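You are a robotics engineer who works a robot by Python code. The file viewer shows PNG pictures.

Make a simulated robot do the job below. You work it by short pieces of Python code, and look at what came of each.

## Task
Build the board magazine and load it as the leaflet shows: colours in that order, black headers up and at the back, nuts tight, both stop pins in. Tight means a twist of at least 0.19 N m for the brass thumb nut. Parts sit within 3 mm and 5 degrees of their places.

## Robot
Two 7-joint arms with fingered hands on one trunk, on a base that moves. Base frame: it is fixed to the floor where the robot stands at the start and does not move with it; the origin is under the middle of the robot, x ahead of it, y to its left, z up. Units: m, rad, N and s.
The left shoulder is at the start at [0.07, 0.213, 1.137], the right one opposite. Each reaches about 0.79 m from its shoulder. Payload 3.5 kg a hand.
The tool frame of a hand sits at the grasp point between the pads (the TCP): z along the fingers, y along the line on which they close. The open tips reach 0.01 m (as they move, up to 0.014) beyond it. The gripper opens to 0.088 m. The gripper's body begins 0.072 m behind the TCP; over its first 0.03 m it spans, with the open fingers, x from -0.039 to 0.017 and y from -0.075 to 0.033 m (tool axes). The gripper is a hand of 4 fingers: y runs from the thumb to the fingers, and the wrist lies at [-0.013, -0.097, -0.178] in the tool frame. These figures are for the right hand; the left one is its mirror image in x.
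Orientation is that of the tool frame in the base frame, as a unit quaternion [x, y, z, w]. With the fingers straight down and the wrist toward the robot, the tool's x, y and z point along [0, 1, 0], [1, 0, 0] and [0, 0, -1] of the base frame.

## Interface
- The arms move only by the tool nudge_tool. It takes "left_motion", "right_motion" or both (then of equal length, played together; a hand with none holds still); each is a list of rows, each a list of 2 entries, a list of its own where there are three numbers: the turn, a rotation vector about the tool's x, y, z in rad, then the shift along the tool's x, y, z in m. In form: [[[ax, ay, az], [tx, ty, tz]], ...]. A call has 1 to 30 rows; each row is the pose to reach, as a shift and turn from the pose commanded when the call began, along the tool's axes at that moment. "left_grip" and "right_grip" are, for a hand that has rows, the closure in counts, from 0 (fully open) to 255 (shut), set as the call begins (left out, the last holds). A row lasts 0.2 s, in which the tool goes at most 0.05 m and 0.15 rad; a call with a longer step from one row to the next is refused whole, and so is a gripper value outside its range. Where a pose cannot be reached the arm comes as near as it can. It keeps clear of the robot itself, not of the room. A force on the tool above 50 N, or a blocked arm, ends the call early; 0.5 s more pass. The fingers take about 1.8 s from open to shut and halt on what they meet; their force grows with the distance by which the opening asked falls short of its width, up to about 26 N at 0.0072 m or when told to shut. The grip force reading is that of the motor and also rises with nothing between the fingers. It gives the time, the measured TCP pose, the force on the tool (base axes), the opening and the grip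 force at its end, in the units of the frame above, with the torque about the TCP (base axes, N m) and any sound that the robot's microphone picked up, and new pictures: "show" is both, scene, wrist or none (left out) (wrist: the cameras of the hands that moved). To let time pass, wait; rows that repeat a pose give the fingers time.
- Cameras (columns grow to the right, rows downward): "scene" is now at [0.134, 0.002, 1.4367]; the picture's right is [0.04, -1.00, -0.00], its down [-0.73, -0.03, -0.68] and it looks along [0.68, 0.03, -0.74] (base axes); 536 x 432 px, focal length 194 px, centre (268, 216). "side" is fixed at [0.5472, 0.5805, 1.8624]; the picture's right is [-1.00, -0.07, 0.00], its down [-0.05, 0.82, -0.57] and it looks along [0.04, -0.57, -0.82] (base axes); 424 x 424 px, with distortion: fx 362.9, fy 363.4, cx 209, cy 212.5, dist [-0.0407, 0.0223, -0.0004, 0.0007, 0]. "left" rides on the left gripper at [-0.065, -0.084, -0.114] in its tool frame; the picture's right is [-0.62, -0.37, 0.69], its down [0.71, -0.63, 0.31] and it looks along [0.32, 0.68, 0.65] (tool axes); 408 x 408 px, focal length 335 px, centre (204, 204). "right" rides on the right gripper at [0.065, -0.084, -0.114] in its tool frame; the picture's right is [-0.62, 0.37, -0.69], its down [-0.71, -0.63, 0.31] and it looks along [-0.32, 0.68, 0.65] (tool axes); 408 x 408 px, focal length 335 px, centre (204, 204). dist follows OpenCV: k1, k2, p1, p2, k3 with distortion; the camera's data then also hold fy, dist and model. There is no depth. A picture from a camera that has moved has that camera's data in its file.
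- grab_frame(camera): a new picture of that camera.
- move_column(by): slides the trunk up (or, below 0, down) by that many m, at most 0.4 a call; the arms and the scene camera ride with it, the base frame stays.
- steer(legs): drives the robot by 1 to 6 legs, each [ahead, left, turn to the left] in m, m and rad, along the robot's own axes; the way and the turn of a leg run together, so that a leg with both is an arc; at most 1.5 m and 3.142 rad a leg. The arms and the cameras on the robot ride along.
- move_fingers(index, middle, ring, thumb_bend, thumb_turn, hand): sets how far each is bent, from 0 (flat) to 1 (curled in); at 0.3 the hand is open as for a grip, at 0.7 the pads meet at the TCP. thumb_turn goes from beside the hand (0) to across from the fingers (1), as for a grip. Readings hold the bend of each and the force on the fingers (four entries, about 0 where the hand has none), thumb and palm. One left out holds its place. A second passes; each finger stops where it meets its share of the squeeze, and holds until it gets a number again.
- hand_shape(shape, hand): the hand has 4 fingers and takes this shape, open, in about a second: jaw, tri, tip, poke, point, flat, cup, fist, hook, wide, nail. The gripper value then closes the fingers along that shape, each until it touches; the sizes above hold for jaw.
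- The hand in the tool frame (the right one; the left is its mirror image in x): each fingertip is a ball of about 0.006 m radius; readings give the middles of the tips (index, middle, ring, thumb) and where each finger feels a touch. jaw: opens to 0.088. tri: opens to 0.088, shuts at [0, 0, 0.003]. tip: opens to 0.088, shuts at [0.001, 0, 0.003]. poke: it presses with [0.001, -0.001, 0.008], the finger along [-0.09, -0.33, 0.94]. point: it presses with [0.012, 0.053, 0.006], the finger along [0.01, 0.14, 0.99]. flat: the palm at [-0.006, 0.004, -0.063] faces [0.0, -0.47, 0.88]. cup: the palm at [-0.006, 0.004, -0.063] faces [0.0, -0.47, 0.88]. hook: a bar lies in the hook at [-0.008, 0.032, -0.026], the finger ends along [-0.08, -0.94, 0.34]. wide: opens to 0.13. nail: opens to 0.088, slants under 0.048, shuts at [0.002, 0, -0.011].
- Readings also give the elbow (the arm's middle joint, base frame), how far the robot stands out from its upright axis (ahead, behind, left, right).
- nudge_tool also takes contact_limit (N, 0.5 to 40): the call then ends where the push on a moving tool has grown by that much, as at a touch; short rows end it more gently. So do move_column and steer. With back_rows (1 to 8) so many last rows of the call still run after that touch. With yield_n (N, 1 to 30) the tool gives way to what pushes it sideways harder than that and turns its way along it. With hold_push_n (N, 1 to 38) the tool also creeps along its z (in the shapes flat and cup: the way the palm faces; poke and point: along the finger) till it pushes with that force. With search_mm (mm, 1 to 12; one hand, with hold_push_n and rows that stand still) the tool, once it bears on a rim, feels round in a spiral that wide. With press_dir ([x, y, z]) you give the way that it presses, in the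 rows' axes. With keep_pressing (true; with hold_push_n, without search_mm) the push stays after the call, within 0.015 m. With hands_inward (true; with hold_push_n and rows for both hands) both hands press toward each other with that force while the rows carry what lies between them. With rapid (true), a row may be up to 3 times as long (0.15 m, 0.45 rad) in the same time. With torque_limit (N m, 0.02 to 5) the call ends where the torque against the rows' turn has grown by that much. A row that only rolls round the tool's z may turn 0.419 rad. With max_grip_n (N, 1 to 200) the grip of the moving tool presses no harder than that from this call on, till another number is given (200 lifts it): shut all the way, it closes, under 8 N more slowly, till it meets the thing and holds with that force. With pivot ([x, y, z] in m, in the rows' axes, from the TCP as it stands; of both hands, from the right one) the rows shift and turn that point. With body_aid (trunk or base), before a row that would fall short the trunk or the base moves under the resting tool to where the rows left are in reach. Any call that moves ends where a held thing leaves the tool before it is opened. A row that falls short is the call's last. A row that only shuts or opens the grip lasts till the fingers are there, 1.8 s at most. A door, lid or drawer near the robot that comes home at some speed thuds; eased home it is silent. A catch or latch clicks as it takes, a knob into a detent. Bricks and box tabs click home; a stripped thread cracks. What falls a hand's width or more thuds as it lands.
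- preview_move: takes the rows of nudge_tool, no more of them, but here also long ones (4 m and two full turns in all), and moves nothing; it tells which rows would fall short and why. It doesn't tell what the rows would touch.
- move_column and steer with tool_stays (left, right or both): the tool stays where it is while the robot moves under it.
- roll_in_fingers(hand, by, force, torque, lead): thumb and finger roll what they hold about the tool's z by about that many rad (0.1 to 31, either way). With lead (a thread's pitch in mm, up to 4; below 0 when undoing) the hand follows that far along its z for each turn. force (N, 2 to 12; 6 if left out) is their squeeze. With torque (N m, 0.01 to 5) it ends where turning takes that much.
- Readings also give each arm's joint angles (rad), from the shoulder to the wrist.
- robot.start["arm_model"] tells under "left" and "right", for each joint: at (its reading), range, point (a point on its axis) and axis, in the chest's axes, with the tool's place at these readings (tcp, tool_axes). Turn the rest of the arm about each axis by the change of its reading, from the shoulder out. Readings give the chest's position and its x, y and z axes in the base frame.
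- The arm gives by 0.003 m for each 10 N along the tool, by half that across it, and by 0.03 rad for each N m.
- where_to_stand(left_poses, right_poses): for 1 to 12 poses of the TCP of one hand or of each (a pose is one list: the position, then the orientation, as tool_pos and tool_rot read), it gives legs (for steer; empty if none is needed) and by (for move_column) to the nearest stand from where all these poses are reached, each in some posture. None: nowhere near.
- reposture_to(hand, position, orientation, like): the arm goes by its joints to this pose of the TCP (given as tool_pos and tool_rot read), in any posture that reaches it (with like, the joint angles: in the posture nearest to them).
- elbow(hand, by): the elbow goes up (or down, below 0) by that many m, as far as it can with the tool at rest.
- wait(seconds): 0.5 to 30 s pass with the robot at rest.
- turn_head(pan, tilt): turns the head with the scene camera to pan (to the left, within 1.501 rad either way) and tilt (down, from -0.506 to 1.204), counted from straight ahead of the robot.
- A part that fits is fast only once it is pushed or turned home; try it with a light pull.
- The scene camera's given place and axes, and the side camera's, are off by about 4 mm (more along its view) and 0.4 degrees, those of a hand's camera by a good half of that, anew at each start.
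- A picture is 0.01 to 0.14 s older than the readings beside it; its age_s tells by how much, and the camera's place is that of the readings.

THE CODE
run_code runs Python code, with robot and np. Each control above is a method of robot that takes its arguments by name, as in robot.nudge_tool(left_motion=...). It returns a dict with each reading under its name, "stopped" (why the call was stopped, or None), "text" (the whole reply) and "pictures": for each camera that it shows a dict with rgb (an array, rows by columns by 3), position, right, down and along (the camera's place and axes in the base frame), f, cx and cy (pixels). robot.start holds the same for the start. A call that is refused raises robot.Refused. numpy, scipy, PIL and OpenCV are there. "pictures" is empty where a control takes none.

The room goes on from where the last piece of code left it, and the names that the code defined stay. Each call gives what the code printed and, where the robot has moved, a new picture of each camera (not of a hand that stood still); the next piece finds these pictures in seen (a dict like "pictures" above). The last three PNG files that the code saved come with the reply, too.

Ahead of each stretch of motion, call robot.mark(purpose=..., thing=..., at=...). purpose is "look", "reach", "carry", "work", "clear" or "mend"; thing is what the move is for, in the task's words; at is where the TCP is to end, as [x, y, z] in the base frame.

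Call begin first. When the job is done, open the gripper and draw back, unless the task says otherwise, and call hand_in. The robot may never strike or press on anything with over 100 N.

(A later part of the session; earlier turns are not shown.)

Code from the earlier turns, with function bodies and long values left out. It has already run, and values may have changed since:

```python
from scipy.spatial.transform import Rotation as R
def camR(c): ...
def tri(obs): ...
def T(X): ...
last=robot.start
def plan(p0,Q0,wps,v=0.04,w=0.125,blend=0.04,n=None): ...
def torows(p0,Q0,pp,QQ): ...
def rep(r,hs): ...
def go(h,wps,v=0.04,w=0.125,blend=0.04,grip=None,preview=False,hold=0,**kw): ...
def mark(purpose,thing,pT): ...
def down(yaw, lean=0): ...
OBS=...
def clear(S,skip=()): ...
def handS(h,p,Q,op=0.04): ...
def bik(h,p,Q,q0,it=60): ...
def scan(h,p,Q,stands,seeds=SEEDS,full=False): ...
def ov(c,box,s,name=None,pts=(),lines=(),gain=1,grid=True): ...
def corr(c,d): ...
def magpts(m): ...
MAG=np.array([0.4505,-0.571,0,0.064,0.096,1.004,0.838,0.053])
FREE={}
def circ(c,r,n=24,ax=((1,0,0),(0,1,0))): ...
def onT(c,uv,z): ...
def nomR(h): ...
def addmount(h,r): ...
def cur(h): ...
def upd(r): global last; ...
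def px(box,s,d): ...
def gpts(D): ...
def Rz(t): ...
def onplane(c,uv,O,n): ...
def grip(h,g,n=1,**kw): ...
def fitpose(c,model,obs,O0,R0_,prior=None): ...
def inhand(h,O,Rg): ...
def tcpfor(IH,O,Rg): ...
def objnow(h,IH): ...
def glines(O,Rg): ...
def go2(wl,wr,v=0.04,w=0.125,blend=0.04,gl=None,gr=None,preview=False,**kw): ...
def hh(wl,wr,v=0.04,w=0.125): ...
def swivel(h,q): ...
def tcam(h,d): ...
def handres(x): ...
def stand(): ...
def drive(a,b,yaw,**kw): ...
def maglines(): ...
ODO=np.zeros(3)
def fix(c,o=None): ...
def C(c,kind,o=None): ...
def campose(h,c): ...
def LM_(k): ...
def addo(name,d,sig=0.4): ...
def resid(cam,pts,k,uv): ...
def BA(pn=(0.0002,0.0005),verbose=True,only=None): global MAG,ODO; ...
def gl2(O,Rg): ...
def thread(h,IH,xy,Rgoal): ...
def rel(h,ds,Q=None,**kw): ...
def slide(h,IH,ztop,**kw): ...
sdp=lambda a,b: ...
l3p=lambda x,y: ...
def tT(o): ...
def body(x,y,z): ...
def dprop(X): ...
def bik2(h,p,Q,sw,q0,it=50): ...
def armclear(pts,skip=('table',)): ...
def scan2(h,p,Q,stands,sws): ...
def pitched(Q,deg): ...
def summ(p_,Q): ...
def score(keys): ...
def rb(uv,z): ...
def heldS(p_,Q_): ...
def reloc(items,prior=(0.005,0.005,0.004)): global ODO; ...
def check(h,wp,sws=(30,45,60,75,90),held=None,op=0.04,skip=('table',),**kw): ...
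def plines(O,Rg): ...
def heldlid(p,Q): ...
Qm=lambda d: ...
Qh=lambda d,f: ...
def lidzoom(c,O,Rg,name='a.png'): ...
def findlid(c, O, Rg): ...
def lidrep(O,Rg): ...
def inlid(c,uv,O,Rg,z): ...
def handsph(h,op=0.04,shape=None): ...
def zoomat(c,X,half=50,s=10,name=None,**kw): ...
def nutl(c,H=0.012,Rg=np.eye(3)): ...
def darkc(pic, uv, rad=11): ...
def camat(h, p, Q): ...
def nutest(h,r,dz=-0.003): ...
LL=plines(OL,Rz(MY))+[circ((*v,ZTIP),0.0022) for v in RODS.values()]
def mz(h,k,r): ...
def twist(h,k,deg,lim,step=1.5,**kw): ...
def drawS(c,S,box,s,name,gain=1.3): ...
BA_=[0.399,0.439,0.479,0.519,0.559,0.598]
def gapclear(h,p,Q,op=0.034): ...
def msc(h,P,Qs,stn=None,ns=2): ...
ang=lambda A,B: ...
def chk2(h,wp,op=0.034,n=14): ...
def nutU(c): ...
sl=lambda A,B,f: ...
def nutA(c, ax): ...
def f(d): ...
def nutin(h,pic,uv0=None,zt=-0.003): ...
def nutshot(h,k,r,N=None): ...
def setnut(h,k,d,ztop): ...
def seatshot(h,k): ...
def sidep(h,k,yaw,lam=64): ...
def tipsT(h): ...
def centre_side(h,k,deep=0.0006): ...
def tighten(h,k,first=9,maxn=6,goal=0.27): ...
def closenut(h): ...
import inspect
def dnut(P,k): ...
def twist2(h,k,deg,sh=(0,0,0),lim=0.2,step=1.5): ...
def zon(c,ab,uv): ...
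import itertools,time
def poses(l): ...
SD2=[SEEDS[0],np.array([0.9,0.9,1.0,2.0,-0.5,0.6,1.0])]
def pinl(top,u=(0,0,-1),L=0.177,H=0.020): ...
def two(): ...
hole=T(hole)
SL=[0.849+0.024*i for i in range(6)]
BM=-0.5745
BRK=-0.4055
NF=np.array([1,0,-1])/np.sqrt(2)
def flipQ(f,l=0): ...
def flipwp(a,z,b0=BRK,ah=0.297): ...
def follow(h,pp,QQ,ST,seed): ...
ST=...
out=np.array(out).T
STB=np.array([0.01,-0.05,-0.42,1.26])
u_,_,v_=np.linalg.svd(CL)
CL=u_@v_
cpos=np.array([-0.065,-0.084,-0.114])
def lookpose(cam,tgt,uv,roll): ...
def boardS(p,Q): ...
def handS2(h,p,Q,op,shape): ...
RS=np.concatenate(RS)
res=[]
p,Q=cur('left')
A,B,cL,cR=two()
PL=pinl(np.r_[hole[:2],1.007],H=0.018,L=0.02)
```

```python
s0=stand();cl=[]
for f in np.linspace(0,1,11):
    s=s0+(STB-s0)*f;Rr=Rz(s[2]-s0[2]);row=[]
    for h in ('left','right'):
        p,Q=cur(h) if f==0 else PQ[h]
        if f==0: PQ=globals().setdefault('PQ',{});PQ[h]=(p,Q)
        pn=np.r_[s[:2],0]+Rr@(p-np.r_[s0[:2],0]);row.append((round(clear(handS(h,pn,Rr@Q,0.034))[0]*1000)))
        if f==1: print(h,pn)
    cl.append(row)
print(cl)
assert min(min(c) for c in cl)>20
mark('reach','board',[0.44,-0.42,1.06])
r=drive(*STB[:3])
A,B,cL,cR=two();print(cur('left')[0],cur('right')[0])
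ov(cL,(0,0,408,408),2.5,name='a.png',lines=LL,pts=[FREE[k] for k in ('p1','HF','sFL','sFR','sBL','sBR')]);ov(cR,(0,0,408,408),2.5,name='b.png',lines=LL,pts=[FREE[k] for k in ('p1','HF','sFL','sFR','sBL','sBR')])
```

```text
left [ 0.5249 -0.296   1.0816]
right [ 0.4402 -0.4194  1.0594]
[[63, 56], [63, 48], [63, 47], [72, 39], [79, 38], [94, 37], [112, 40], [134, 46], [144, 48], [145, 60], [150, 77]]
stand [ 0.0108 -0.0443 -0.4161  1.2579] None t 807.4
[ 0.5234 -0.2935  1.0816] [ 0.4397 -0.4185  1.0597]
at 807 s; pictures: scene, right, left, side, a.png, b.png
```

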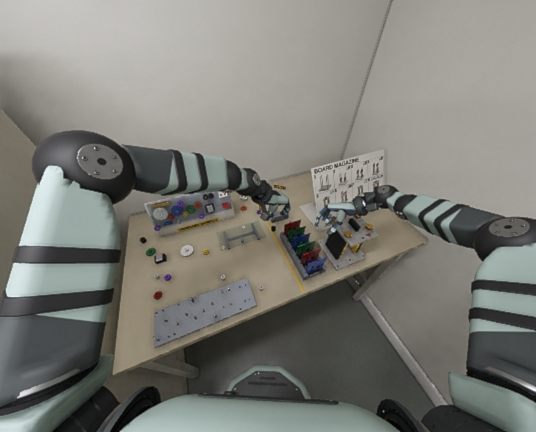

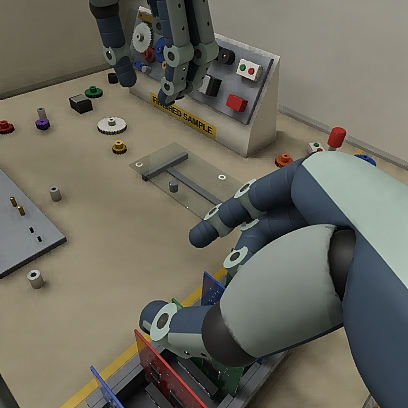

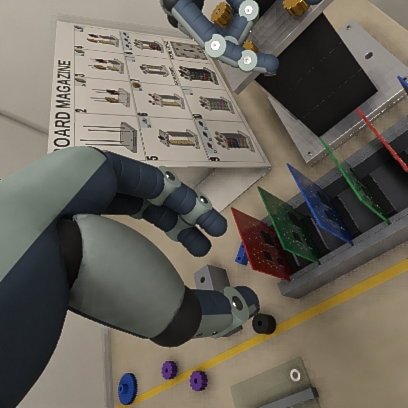

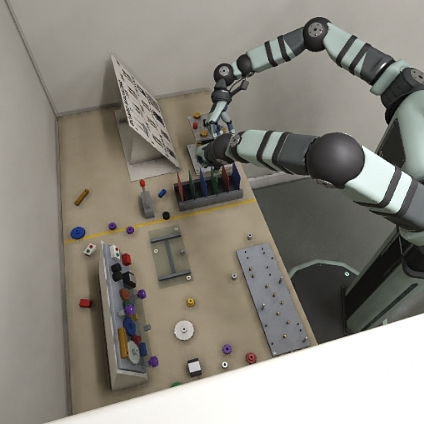

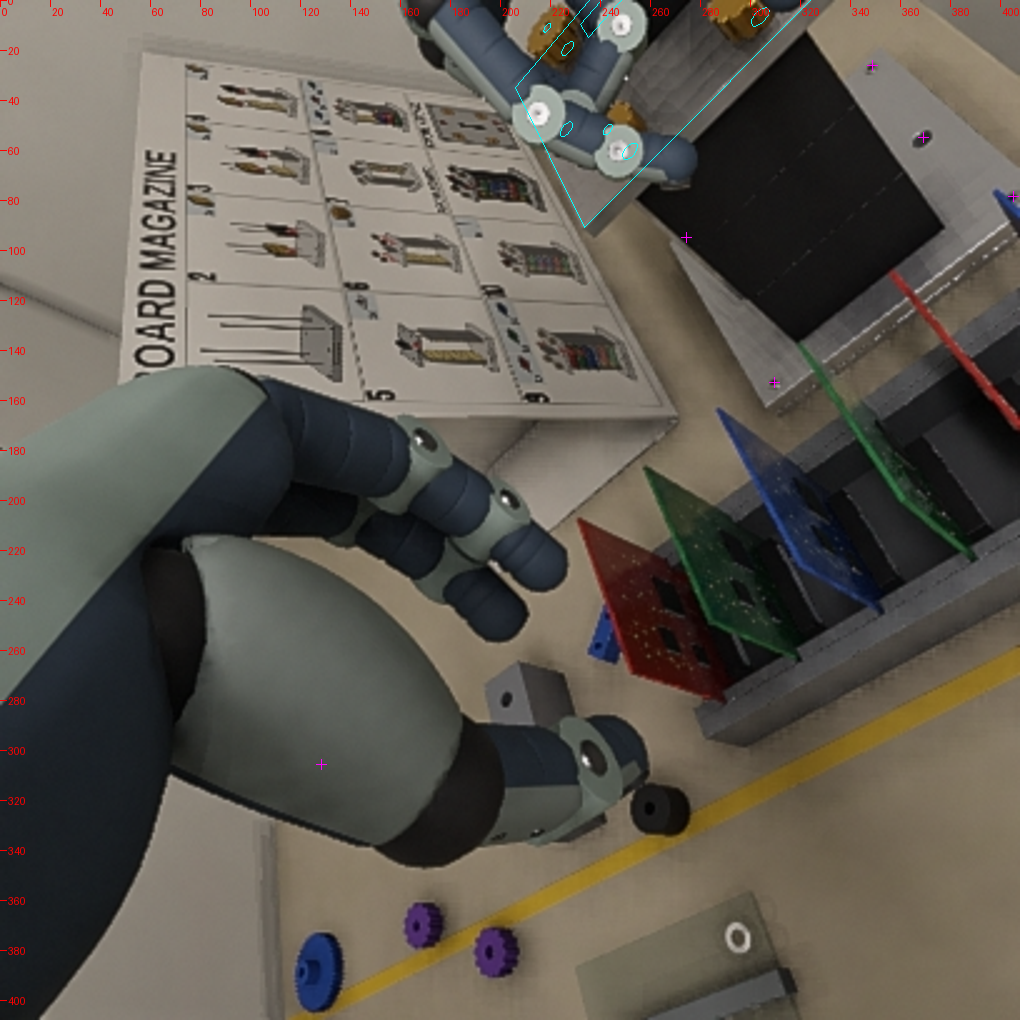

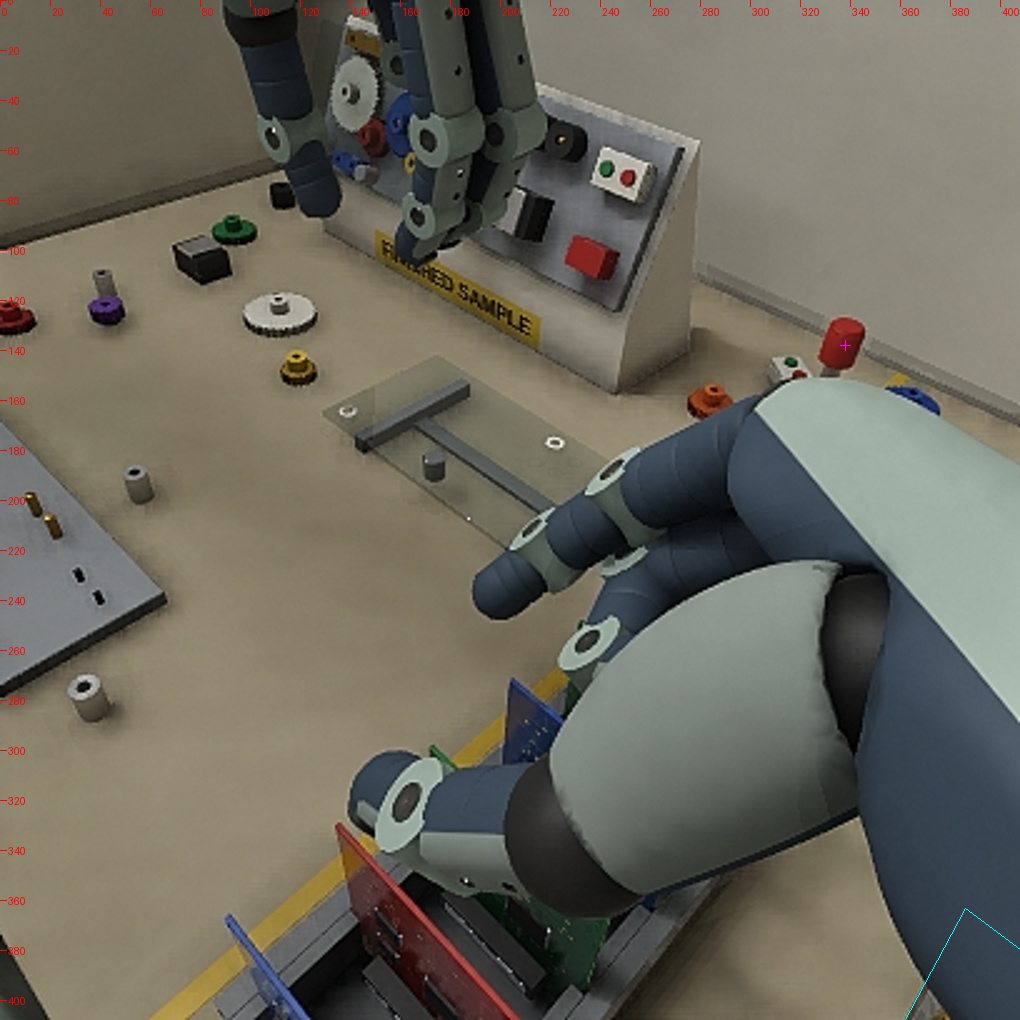

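```python
def rackl(): return [np.array([[a,BRK-0.039,0.9255],[a,BRK+0.039,0.9255]]) for a in BA_]
ov(cL,(220,10,408,290),3.8,name='a.png',lines=rackl(),pts=[FREE[k] for k in ('HF','sFL','sFR','sBL','sBR')],gain=1.2)
ov(cR,(80,260,260,408),6,name='b.png',lines=rackl(),gain=1.3)
print(ODO,{k:np.round(v,4).tolist() for k,v in FREE.items()});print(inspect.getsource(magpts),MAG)
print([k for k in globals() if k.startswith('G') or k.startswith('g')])
```

```text
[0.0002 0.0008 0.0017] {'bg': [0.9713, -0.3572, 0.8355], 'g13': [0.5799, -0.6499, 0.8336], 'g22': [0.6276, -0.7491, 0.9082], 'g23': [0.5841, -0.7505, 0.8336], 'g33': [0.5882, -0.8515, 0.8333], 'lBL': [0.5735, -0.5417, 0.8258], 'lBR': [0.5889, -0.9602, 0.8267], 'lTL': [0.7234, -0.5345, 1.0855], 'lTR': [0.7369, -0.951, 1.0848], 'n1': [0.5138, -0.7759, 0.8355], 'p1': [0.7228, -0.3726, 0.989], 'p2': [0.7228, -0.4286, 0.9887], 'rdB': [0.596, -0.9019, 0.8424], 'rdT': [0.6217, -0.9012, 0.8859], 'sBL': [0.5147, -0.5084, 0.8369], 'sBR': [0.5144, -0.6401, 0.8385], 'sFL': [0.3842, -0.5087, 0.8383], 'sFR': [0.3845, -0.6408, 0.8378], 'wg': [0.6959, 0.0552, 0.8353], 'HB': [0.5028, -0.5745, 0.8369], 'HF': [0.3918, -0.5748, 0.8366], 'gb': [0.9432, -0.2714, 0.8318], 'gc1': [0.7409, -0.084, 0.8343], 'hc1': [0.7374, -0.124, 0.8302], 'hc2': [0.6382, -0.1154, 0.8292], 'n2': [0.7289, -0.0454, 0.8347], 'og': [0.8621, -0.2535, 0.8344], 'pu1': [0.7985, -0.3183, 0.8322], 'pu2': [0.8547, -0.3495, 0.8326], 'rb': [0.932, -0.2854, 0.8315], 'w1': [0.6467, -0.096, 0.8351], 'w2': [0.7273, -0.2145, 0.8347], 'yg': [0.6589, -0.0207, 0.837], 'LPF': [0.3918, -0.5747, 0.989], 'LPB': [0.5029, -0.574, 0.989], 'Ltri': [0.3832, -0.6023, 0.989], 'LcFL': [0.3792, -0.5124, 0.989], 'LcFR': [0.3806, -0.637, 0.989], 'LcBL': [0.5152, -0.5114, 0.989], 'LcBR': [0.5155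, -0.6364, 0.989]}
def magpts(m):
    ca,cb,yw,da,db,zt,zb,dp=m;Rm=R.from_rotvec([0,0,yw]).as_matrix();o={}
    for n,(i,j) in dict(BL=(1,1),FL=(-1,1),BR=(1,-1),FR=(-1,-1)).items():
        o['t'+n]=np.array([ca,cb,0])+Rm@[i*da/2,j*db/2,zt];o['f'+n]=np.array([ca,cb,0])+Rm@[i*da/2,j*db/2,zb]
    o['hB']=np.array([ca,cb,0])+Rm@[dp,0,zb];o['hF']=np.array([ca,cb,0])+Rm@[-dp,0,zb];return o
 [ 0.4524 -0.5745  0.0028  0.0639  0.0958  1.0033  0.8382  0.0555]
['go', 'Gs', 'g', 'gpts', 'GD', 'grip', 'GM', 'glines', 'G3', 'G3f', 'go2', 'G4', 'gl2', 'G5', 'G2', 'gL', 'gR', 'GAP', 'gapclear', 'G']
at 807 s; pictures: a.png, b.png
```

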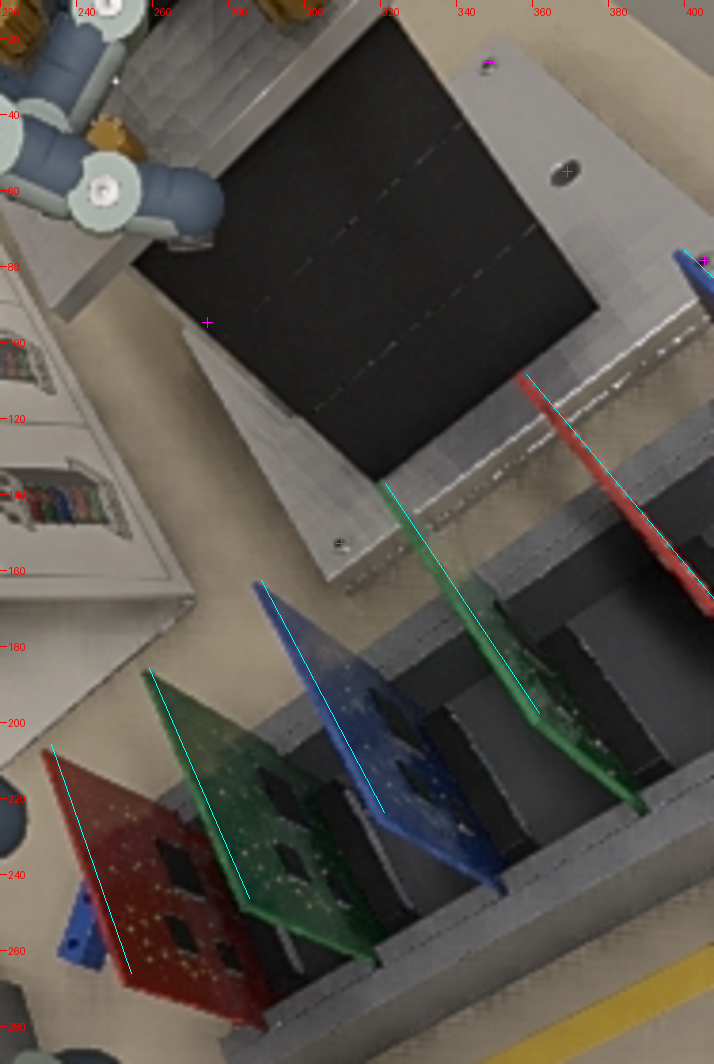

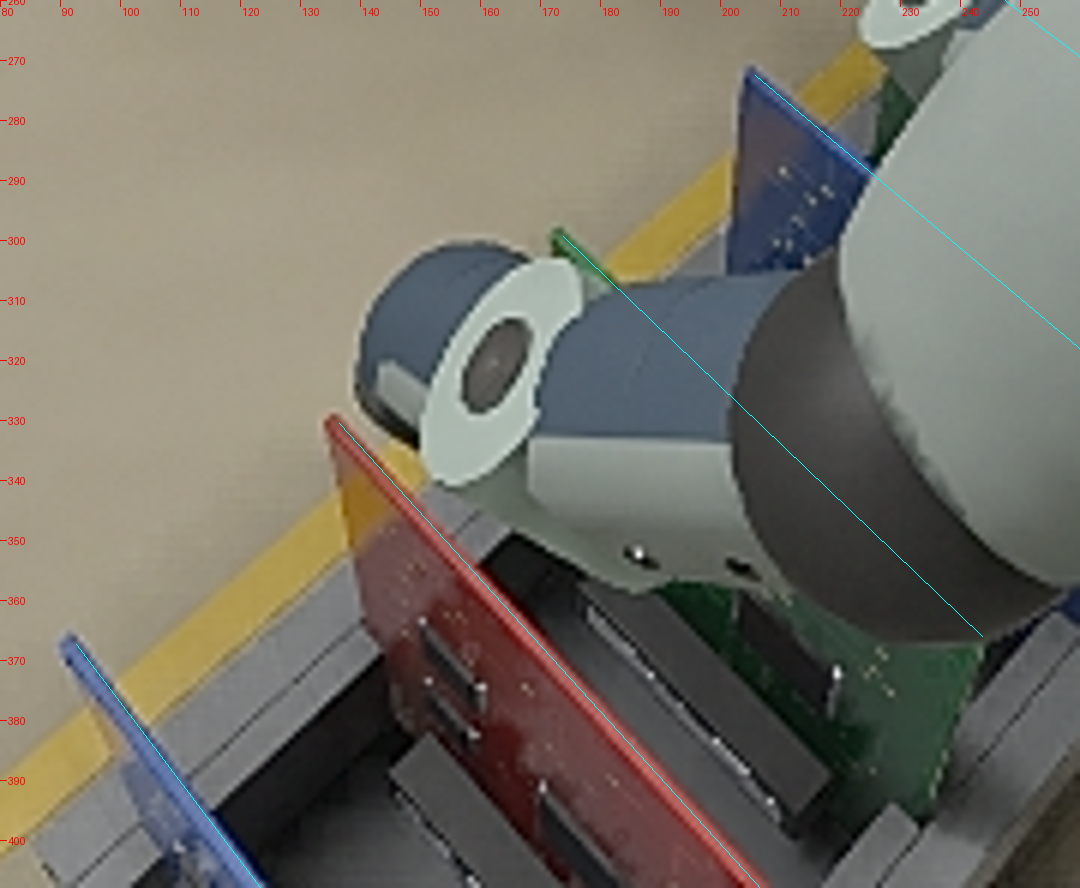

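```python
for ul,ur in (((320.3,226),(205.2,271.8)),((360.3,200),(172.8,298.5)),((405.5,170),(135.3,329.8))):
    X,e=tri([(cL,ul),(cR,ur)]);print(T(X),e)
for u1,u2 in (((231.7,206.8),(252.4,269.2)),((257.8,186.3),(284.2,249)),((286.7,163.3),(320.3,226)),((319.3,137.3),(360.3,200)),((356,108.7),(405.5,170))):
    x1,x2=onT(cL,u1,0.926),onT(cL,u2,0.926);print(x1,x2,np.linalg.norm(x1-x2))
pO,QO=lookpose(np.array((0.295,-0.215,0.955)),(0.385,BM,0.905),(312,165),180);print(pO,np.round(QO,2),scan('left',pO,QO,[stand()],seeds=SD2))
pl,Ql=cur('left');pr,Qr=cur('right')
wl=[((0.45,-0.25,1.08),sl(Ql,QO,0.25)),((0.33,-0.27,1.02),sl(Ql,QO,0.7)),(pO+[0,0.03,0.02],sl(Ql,QO,0.97)),(pO,QO)]
wr=[((0.455,-0.412,1.04),sl(Qr,down(0),0.5)),((0.479,-0.4045,0.99),down(0)),((0.479,-0.4045,0.95),down(0))]
print(hh(wl,wr));chk2('left',wl);chk2('right',wr);go2(wl,wr,preview=True)
```

```text
[ 0.5203 -0.3652  0.9249] [array([ 0.8, -0.1]), array([ 0.6, -0.4])]
[ 0.48   -0.3653  0.9255] [array([ 1.3, -0.3]), array([ 1. , -0.7])]
[ 0.4399 -0.3658  0.9262] [array([ 2.1, -0.7]), array([ 1.6, -1. ])]
[ 0.6002 -0.4447  0.926 ] [ 0.6012 -0.3647  0.926 ] 0.08001305905388635
[ 0.5606 -0.4448  0.926 ] [ 0.5611 -0.3648  0.926 ] 0.08006788615080423
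[ 0.5209 -0.4453  0.926 ] [ 0.5206 -0.3649  0.926 ] 0.0803871965864381
[ 0.4807 -0.4458  0.926 ] [ 0.4809 -0.3654  0.926 ] 0.08037251146991758
[ 0.4407 -0.4456  0.926 ] [ 0.4413 -0.3663  0.926 ] 0.07929138072477278
[ 0.2714 -0.3677  0.935 ] [[-0.96  0.18  0.21]
 [-0.27 -0.46 -0.84]
 [-0.05 -0.87  0.49]] [0.5411]
[0.078 0.081 0.087 0.093 0.099 0.104 0.109 0.112 0.115 0.118 0.119 0.121 0.123 0.124 0.125 0.128 0.131 0.134 0.135 0.132 0.129 0.128 0.128 0.128 0.13  0.134 0.137]
left [(156, 197), (159, 211), (163, 230), (161, 233), (154, 222), (143, 206), (131, 186), (122, 168), (113, 148), (101, 126), (90, 110), (94, 101), (98, 93), (93, 81)]
right [(86, 78), (86, 78), (85, 77), (85, 77), (84, 77), (84, 77), (83, 76), (80, 74), (78, 73), (73, 73), (64, 72), (47, 72), (28, 72), (18, 72)]
27 rows; every row is in reach
left fingertips at the last pose, as now bent (base frame): [[0.389, -0.267, 0.919], [0.378, -0.275, 0.919], [0.335, -0.237, 0.915], [0.371, -0.256, 0.953]]
right fingertips at the last pose, as now bent (base frame): [[0.607, -0.222, 0.945], [0.584, -0.237, 0.989], [0.586, -0.251, 0.996], [0.562, -0.237, 0.947]]
at 807 s; pictures: scene, side
```

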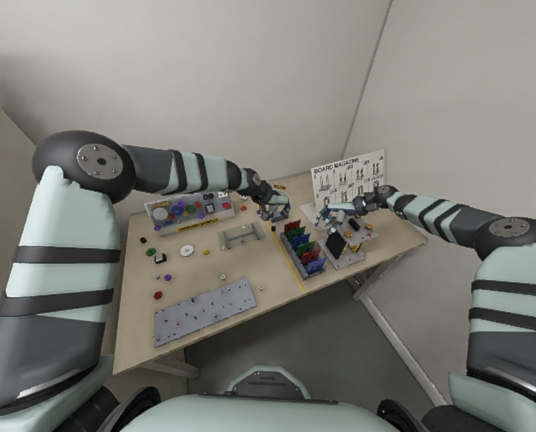

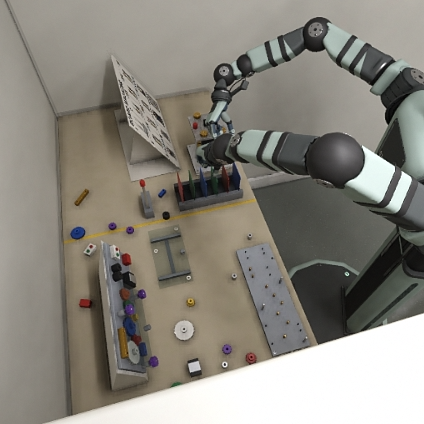

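```python
BRK=-0.4052;BA_=[0.4003+0.04*i for i in range(6)];BTOP=0.926
mark('reach','green board',[BA_[2],BRK,0.95])
r=upd(robot.hand_shape(shape='tri',hand='right'))
wr=[((0.455,-0.412,1.04),sl(Qr,down(0),0.5)),((BA_[2],BRK,0.99),down(0)),((BA_[2],BRK,0.947),down(0))]
r=go2(wl,wr,gr=190,gl=215);print(r['right_fingertips'])
A,B,cL,cR=two()
def magl():
    L=[np.array([[0.4104,b,z] for b in (BM-0.041,BM-0.035)]) for z in SL]+[np.array([[0.4104,b,z] for b in (BM+0.041,BM+0.035)]) for z in SL];return L
zoomat(cL,[0.39,BM,0.905],85,6,name='a.png',lines=magl()+LL,pts=[FREE[k] for k in ('HF','sFL','sFR')],gain=1.3);ov(cR,(40,180,300,408),4,name='b.png',lines=rackl(),gain=1.3)
```

```text
left t814.2 T [ 0.2718 -0.3691  0.9368] F [-0.9  0.2 -0.2] M [ 0.    0.   -0.01] w 0.0141 gf 0.0 ff [0.0, 0.0, 0.0, 0.0, 0.1, 0.0] q [ 0.64  0.11  1.14  1.55 -0.92  0.4   0.57] stopped: None
right t814.2 T [ 0.4812 -0.4042  0.9479] F [-0.5 -0.6  0.4] M [0.   0.   0.01] w 0.023 gf 0.1 ff [0.1, 0.0, 0.0, 0.0, 0.1, 0.0] q [ 2.04  0.22  0.31  1.66  0.04  0.16 -0.59] stopped: None
    left joints allow a turn about the tool's z of: [0.524, -2.094] | right joints allow a turn about the tool's z of: [1.745, -1.745]
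     left err mm [-1.6 -2.4  3.3] deg [-0.14 -0.01  0.05] elbow [0.3163 0.0594 1.0168]
     right err mm [1.3 1.5 0.1] deg [-0.25 -0.   -0.22] elbow [ 0.2111 -0.4291  1.3665]
[[0.007, 0.0165, 0.0031], [-0.0072, 0.0179, 0.0033], [-0.0207, -0.0062, -0.0464], [-0.0001, -0.0175, 0.0024]]
box (227, 71, 397, 241) scale 6
at 814 s; pictures: scene, right, left, side, a.png, b.png
```

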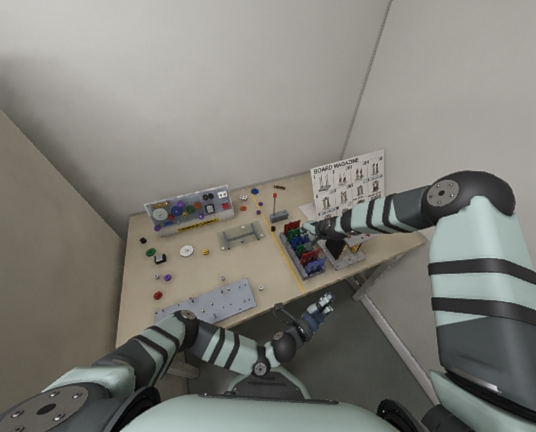

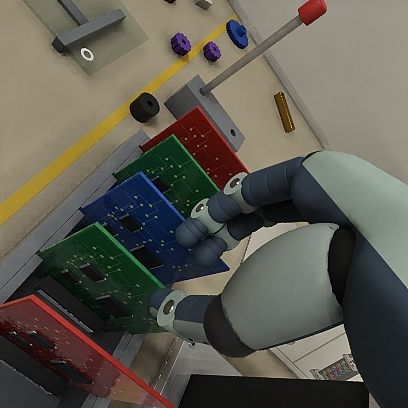

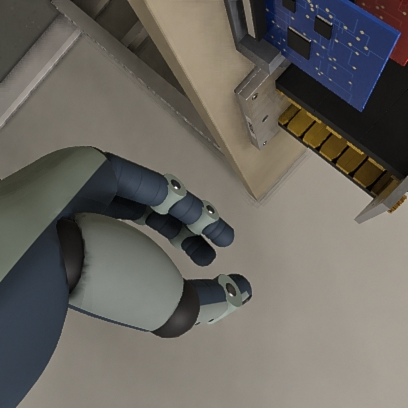

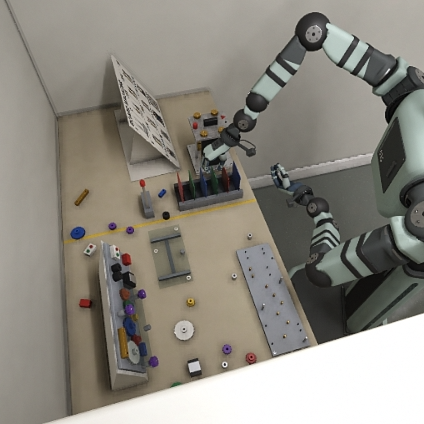

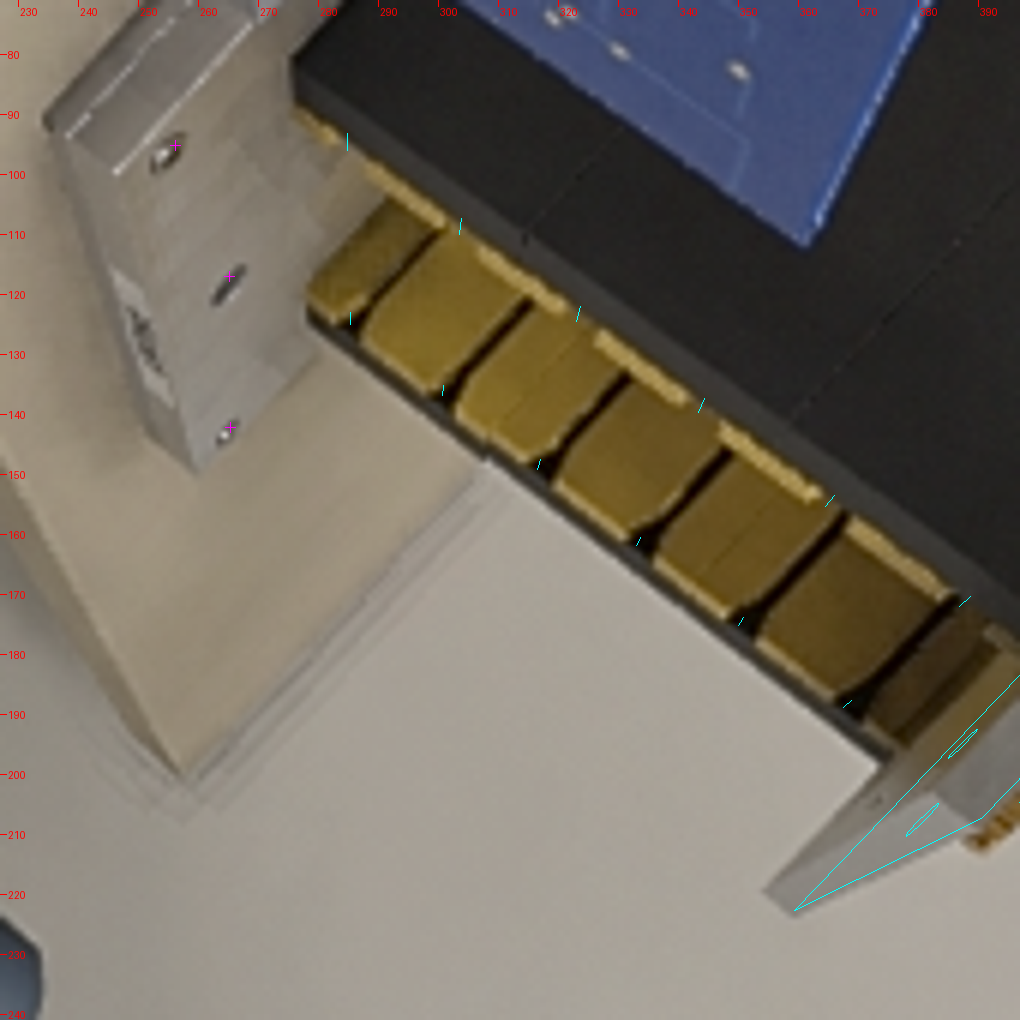

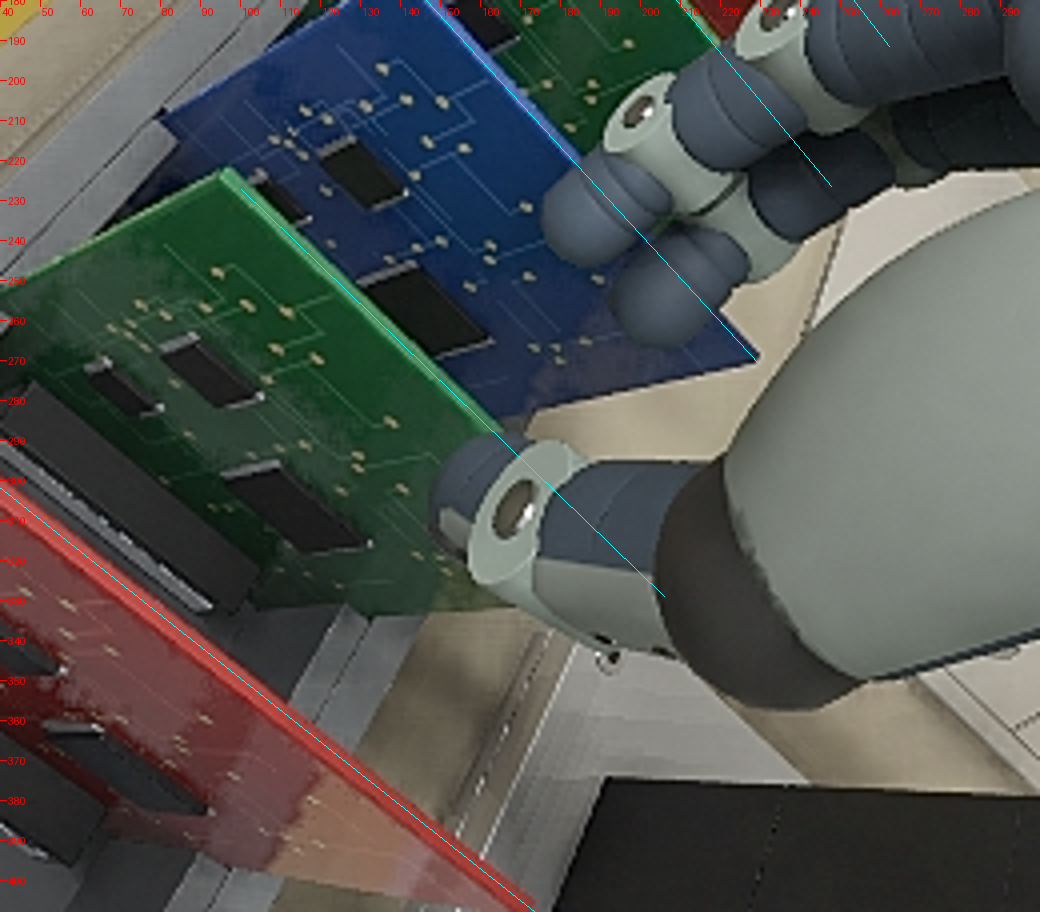

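```python
c1=onT(cR,(96.6,223.3),BTOP);c2=onT(cR,(164.5,288),BTOP);print(c1,c2)
def pickgo(a,b,nm):
    p,Q=cur('right');tgt=np.array([a,b,BTOP-0.009]);d=tgt-p;Qn=down(0);print('d',d)
    mark('reach',nm,tgt)
    pp=[p+d*np.array(f) for f in ([0.6,0.6,0.15],[1,1,0.45],[1,1,0.75],[1,1,0.93],[1,1,1])]
    r=upd(robot.nudge_tool(right_motion=torows(p,Q,pp,[Qn]*5),right_grip=203));rep(r,['right']);print('err',np.round((cur('right')[0]-tgt)*1000,1),r['right_fingertips']);return r
r=pickgo((c1[0]+c2[0])/2,c1[1]-0.040,'green board')
A,B,cL,cR=two();ov(cR,(20,160,280,388),4,name='b.png',lines=rackl(),gain=1.3)
```

```text
[ 0.4802 -0.3636  0.926 ] [ 0.4805 -0.41    0.926 ]
d [-0.0012  0.0001 -0.0301]
right t815.5 T [ 0.4802 -0.4056  0.9178] F [ 0.4 -0.3 -0.7] M [0.   0.01 0.01] w 0.0169 gf 0.1 ff [0.0, 0.0, 0.1, 0.0, 0.0, 0.0] q [ 1.96  0.22  0.3   1.61  0.    0.19 -0.61] stopped: None
    right joints allow a turn about the tool's z of: [1.745, -1.571]
err [-0.3 -1.4  1.1] [[0.0068, 0.0141, 0.0041], [-0.0074, 0.0148, 0.0031], [-0.0209, -0.0062, -0.0461], [-0.0004, -0.0153, 0.003]]
at 815 s; pictures: scene, right, side, b.png
```

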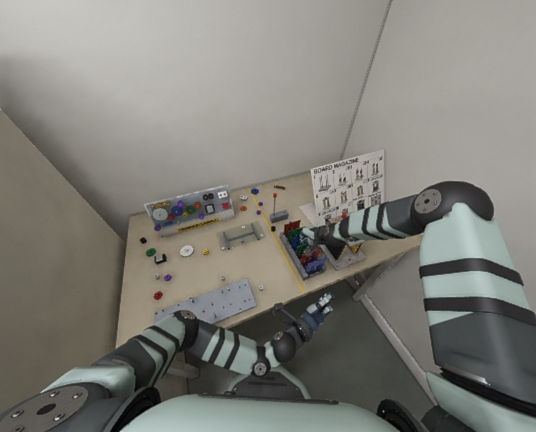

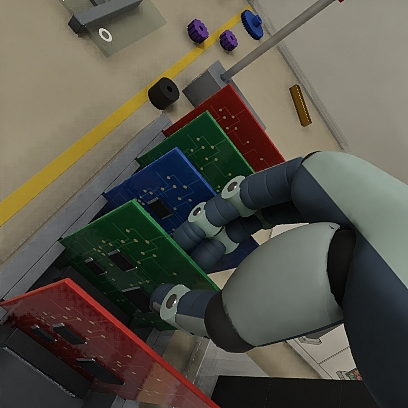

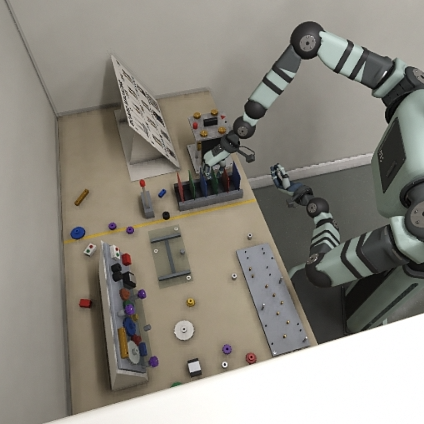

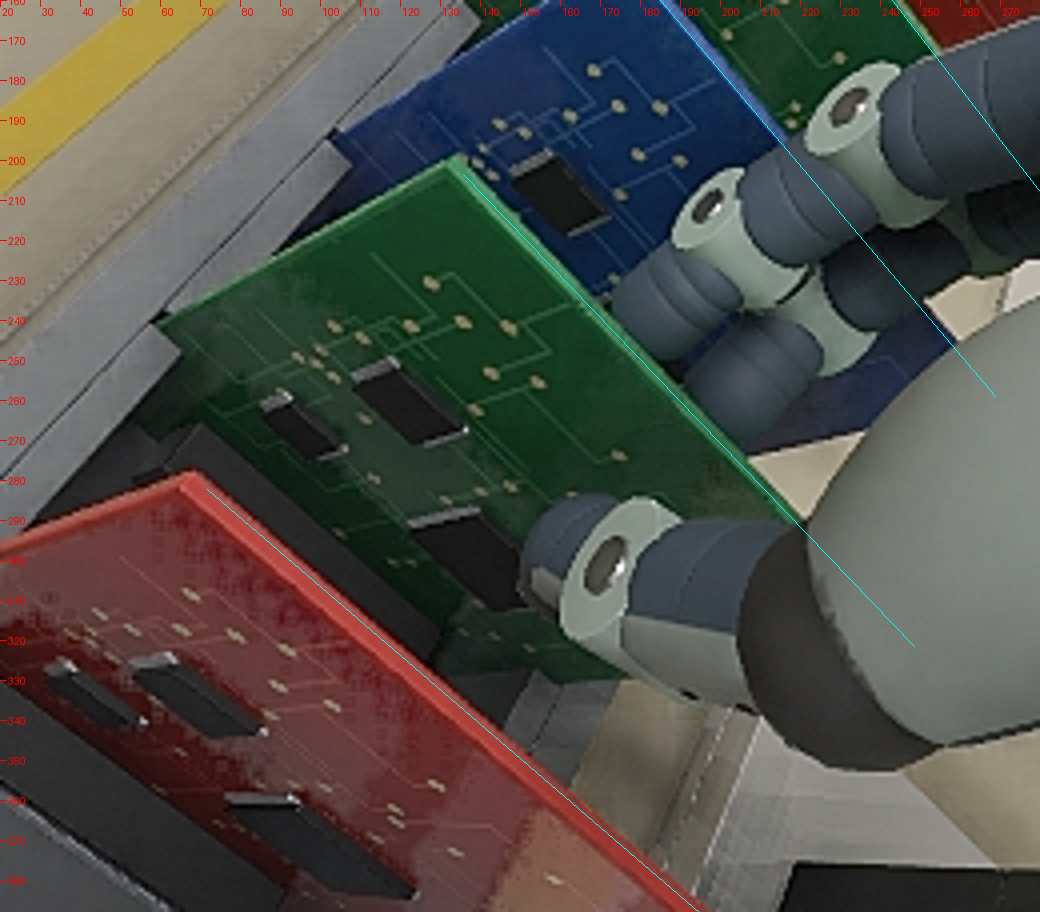

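```python
from scipy.optimize import minimize
def boardS(p,Q):
    L=np.array([[x,0,z] for x in (-0.036,0,0.036) for z in (-0.004,0.03,0.06,0.087)]+[[x,-0.006,0.085] for x in (-0.028,0.028)]);return np.c_[p+L@Q.T,np.full(len(L),0.005)]
SLh=handS2('left',*cur('left'),0.014,'tri');SRh=handsph('right',0.004,'tri')
def bez(P,t): 
    n=len(P)-1;from math import comb
    return sum(comb(n,i)*((1-t)**(n-i)*t**i)[:,None]*P[i] for i in range(n+1))
def flippath(x,a,z,n=24,b0=BRK):
    P=np.array([[a,b0,1.0,0],[a,b0,1.0+x[0],0],[x[1],x[2],x[3],x[4]],[x[5],x[6],x[7],x[8]],[0.28-x[9],BM,z+x[10],1],[0.28,BM,z,1]]);Y=bez(P,np.linspace(0,1,n))
    return Y[:,:3],R.from_rotvec(NF*np.pi*np.clip(Y[:,3:],0,1)).as_matrix()@down(0)
def pathclr(pp,QQ):
    H=pp[:,None]+np.einsum('nij,kj->nki',QQ,SRh[:,:3]);Bs=np.array([boardS(p,Q)[:,:3] for p,Q in zip(pp,QQ)])
    X=np.concatenate([H,Bs],1);rr=np.r_[SRh[:,3],np.full(Bs.shape[1],0.005)]
    D={k:(OBS[k](X.reshape(-1,3)).reshape(X.shape[:2])-rr).min(1) for k in ('rack','mag','lid','handle','rodFL','table')}
    D['left']=(np.linalg.norm(X[:,::2,None]-SLh[None,None,::2,:3],axis=-1)-rr[::2,None]-SLh[::2,3]).min((1,2))-0.02
    return D
def optflip(a,z):
    need=np.interp(np.linspace(0,1,24),[0,0.1,0.25,0.8,1],[-0.05,-0.03,0.025,0.025,0.0])
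    def f(x):
        pp,QQ=flippath(x,a,z);D=pathclr(pp,QQ);c=np.min(list(D.values()),0)
        dl=np.linalg.norm(np.diff(pp,axis=0),axis=1);dr=R.from_matrix(QQ[1:]@QQ[:-1].transpose(0,2,1)).magnitude()
        early=np.abs(pp[:,0]-a)+np.abs(pp[:,1]-BRK)+0.09*R.from_matrix(QQ@down(0).T).magnitude()
        return dl.sum()*3+np.sqrt((dl/0.04)**2+(dr/0.125)**2).sum()*0.05+300*(np.maximum(need-c,0)**2).sum()*10+30*(np.maximum(0.262-pp[:,0],0)**2).sum()*10+200*(np.maximum(early-0.004,0)**2*np.clip((1.025-pp[:,2])/0.02,0,1))[:5].sum()*10
    s=minimize(f,[0.06,a-0.08,-0.41,1.08,0.3,0.27,-0.48,1.0,0.8,0.02,0.01],method='L-BFGS-B',bounds=[(0.03,0.15)]+[(None,None)]*8+[(0.0,0.06),(0,0.05)],options=dict(maxiter=60,eps=1e-4))
    pp,QQ=flippath(s.x,a,z);D=pathclr(pp,QQ);print(np.round(s.x,3),round(s.fun,2));print('clr',np.round(np.min(list(D.values()),0)*1000).astype(int),{k:round(v[4:].min()*1000) for k,v in D.items()});return s.x
t0=time.time();xf=optflip(BA_[2],SL[0]);print(time.time()-t0)
pp,QQ=flippath(xf,BA_[2],SL[0]);print(np.c_[np.round(pp,3),np.round(R.from_matrix(QQ@down(0).T).magnitude()/np.pi,2)][::2])
M,q_,_=follow('right',pp,QQ,[stand()],np.array(last['right_joint angles']));print(np.round(M[:,0],2))
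```

```text
[ 0.06   0.369 -0.438  1.12   0.304  0.234 -0.466  0.98   0.783  0.     0.   ] 2.59
clr [-20  -7   3  12  18  23  25  26  25  26  29  32  33  32  25  25  28  32  35  38  28  19  13  11] {'rack': 18, 'mag': 11, 'lid': 25, 'handle': 83, 'rodFL': 45, 'table': 22, 'left': 49}
9.2311532497406
[[ 0.48  -0.405  1.     0.   ]
 [ 0.472 -0.407  1.025  0.02 ]
 [ 0.452 -0.414  1.044  0.08 ]
 [ 0.422 -0.423  1.052  0.18 ]
 [ 0.388 -0.436  1.048  0.3  ]
 [ 0.354 -0.452  1.032  0.43 ]
 [ 0.324 -0.471  1.005  0.56 ]
 [ 0.3   -0.493  0.971  0.69 ]
 [ 0.284 -0.517  0.934  0.81 ]
 [ 0.277 -0.54   0.898  0.9  ]
 [ 0.277 -0.56   0.869  0.96 ]
 [ 0.279 -0.573  0.851  1.   ]]
[0.83 0.82 0.79 0.75 0.71 0.66 0.61 0.56 0.51 0.47 0.44 0.43 0.43 0.44 0.47 0.51 0.56 0.62 0.69 0.75 0.82 0.87 0.91 0.92]
at 815 s; pictures: none, as the robot has not moved
```

```python
r=rel('right',[[0,0.0008,-0.001]]*7,right_grip=255,max_grip_n=11);print(r['right_fingertips'])
A,B0,cL,cR=two();p0,Q0=campose('right',B0)
ov(cR,(20,160,280,388),4,name='a.png',lines=rackl(),gain=1.3)
mark('carry','green board',[0.28,BM,SL[0]])
r=rel('right',[[0,0,z] for z in (0.003,0.01,0.022,0.038,0.056,0.072,0.083)])
A,B,cL,cR=two();ov(cR,(0,160,260,388),4,name='b.png',gain=1.3)
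```

```text
right t817.3 T [ 0.4809 -0.4024  0.9166] F [ 1.5 -0.4  0.1] M [-0.01 -0.02 -0.06] w 0.0 gf 11.1 ff [9.4, 2.9, 0.0, 0.0, 10.5, 0.1] q [ 1.96  0.22  0.3   1.61  0.    0.19 -0.61] stopped: None
    left_mean force: [0.1, -0.01, 0.08] | right_mean force: [0.68, 0.36, -0.14] | right_touch: [[0.007, 0.0002, 0.0047], [-0.0077, -0.0004, 0.0029], -, [0.0, -0.0023, 0.0024]] | right joints allow a turn about the tool's z of: [1.745, -1.571]
[[0.0074, 0.0029, 0.004], [-0.008, 0.0038, 0.0017], [-0.0211, -0.0061, -0.0512], [0.0, -0.0063, 0.0019]]
right t819.2 T [ 0.4791 -0.4044  0.9994] F [-0.  -0.1  0.2] M [0.03 0.01 0.01] w 0.0 gf 11.0 ff [7.0, 4.1, 0.0, 0.0, 11.1, 0.0] q [ 2.19  0.25  0.32  1.73  0.08  0.08 -0.57] stopped: None
    right_touch: [[0.0064, -0.002, 0.0033], [-0.0071, 0.0011, 0.0028], -, [-0.0004, -0.0014, 0.0023]] | right joints allow a turn about the tool's z of: [1.92, -1.92]
at 819 s; pictures: scene, right, side, a.png, b.png
```

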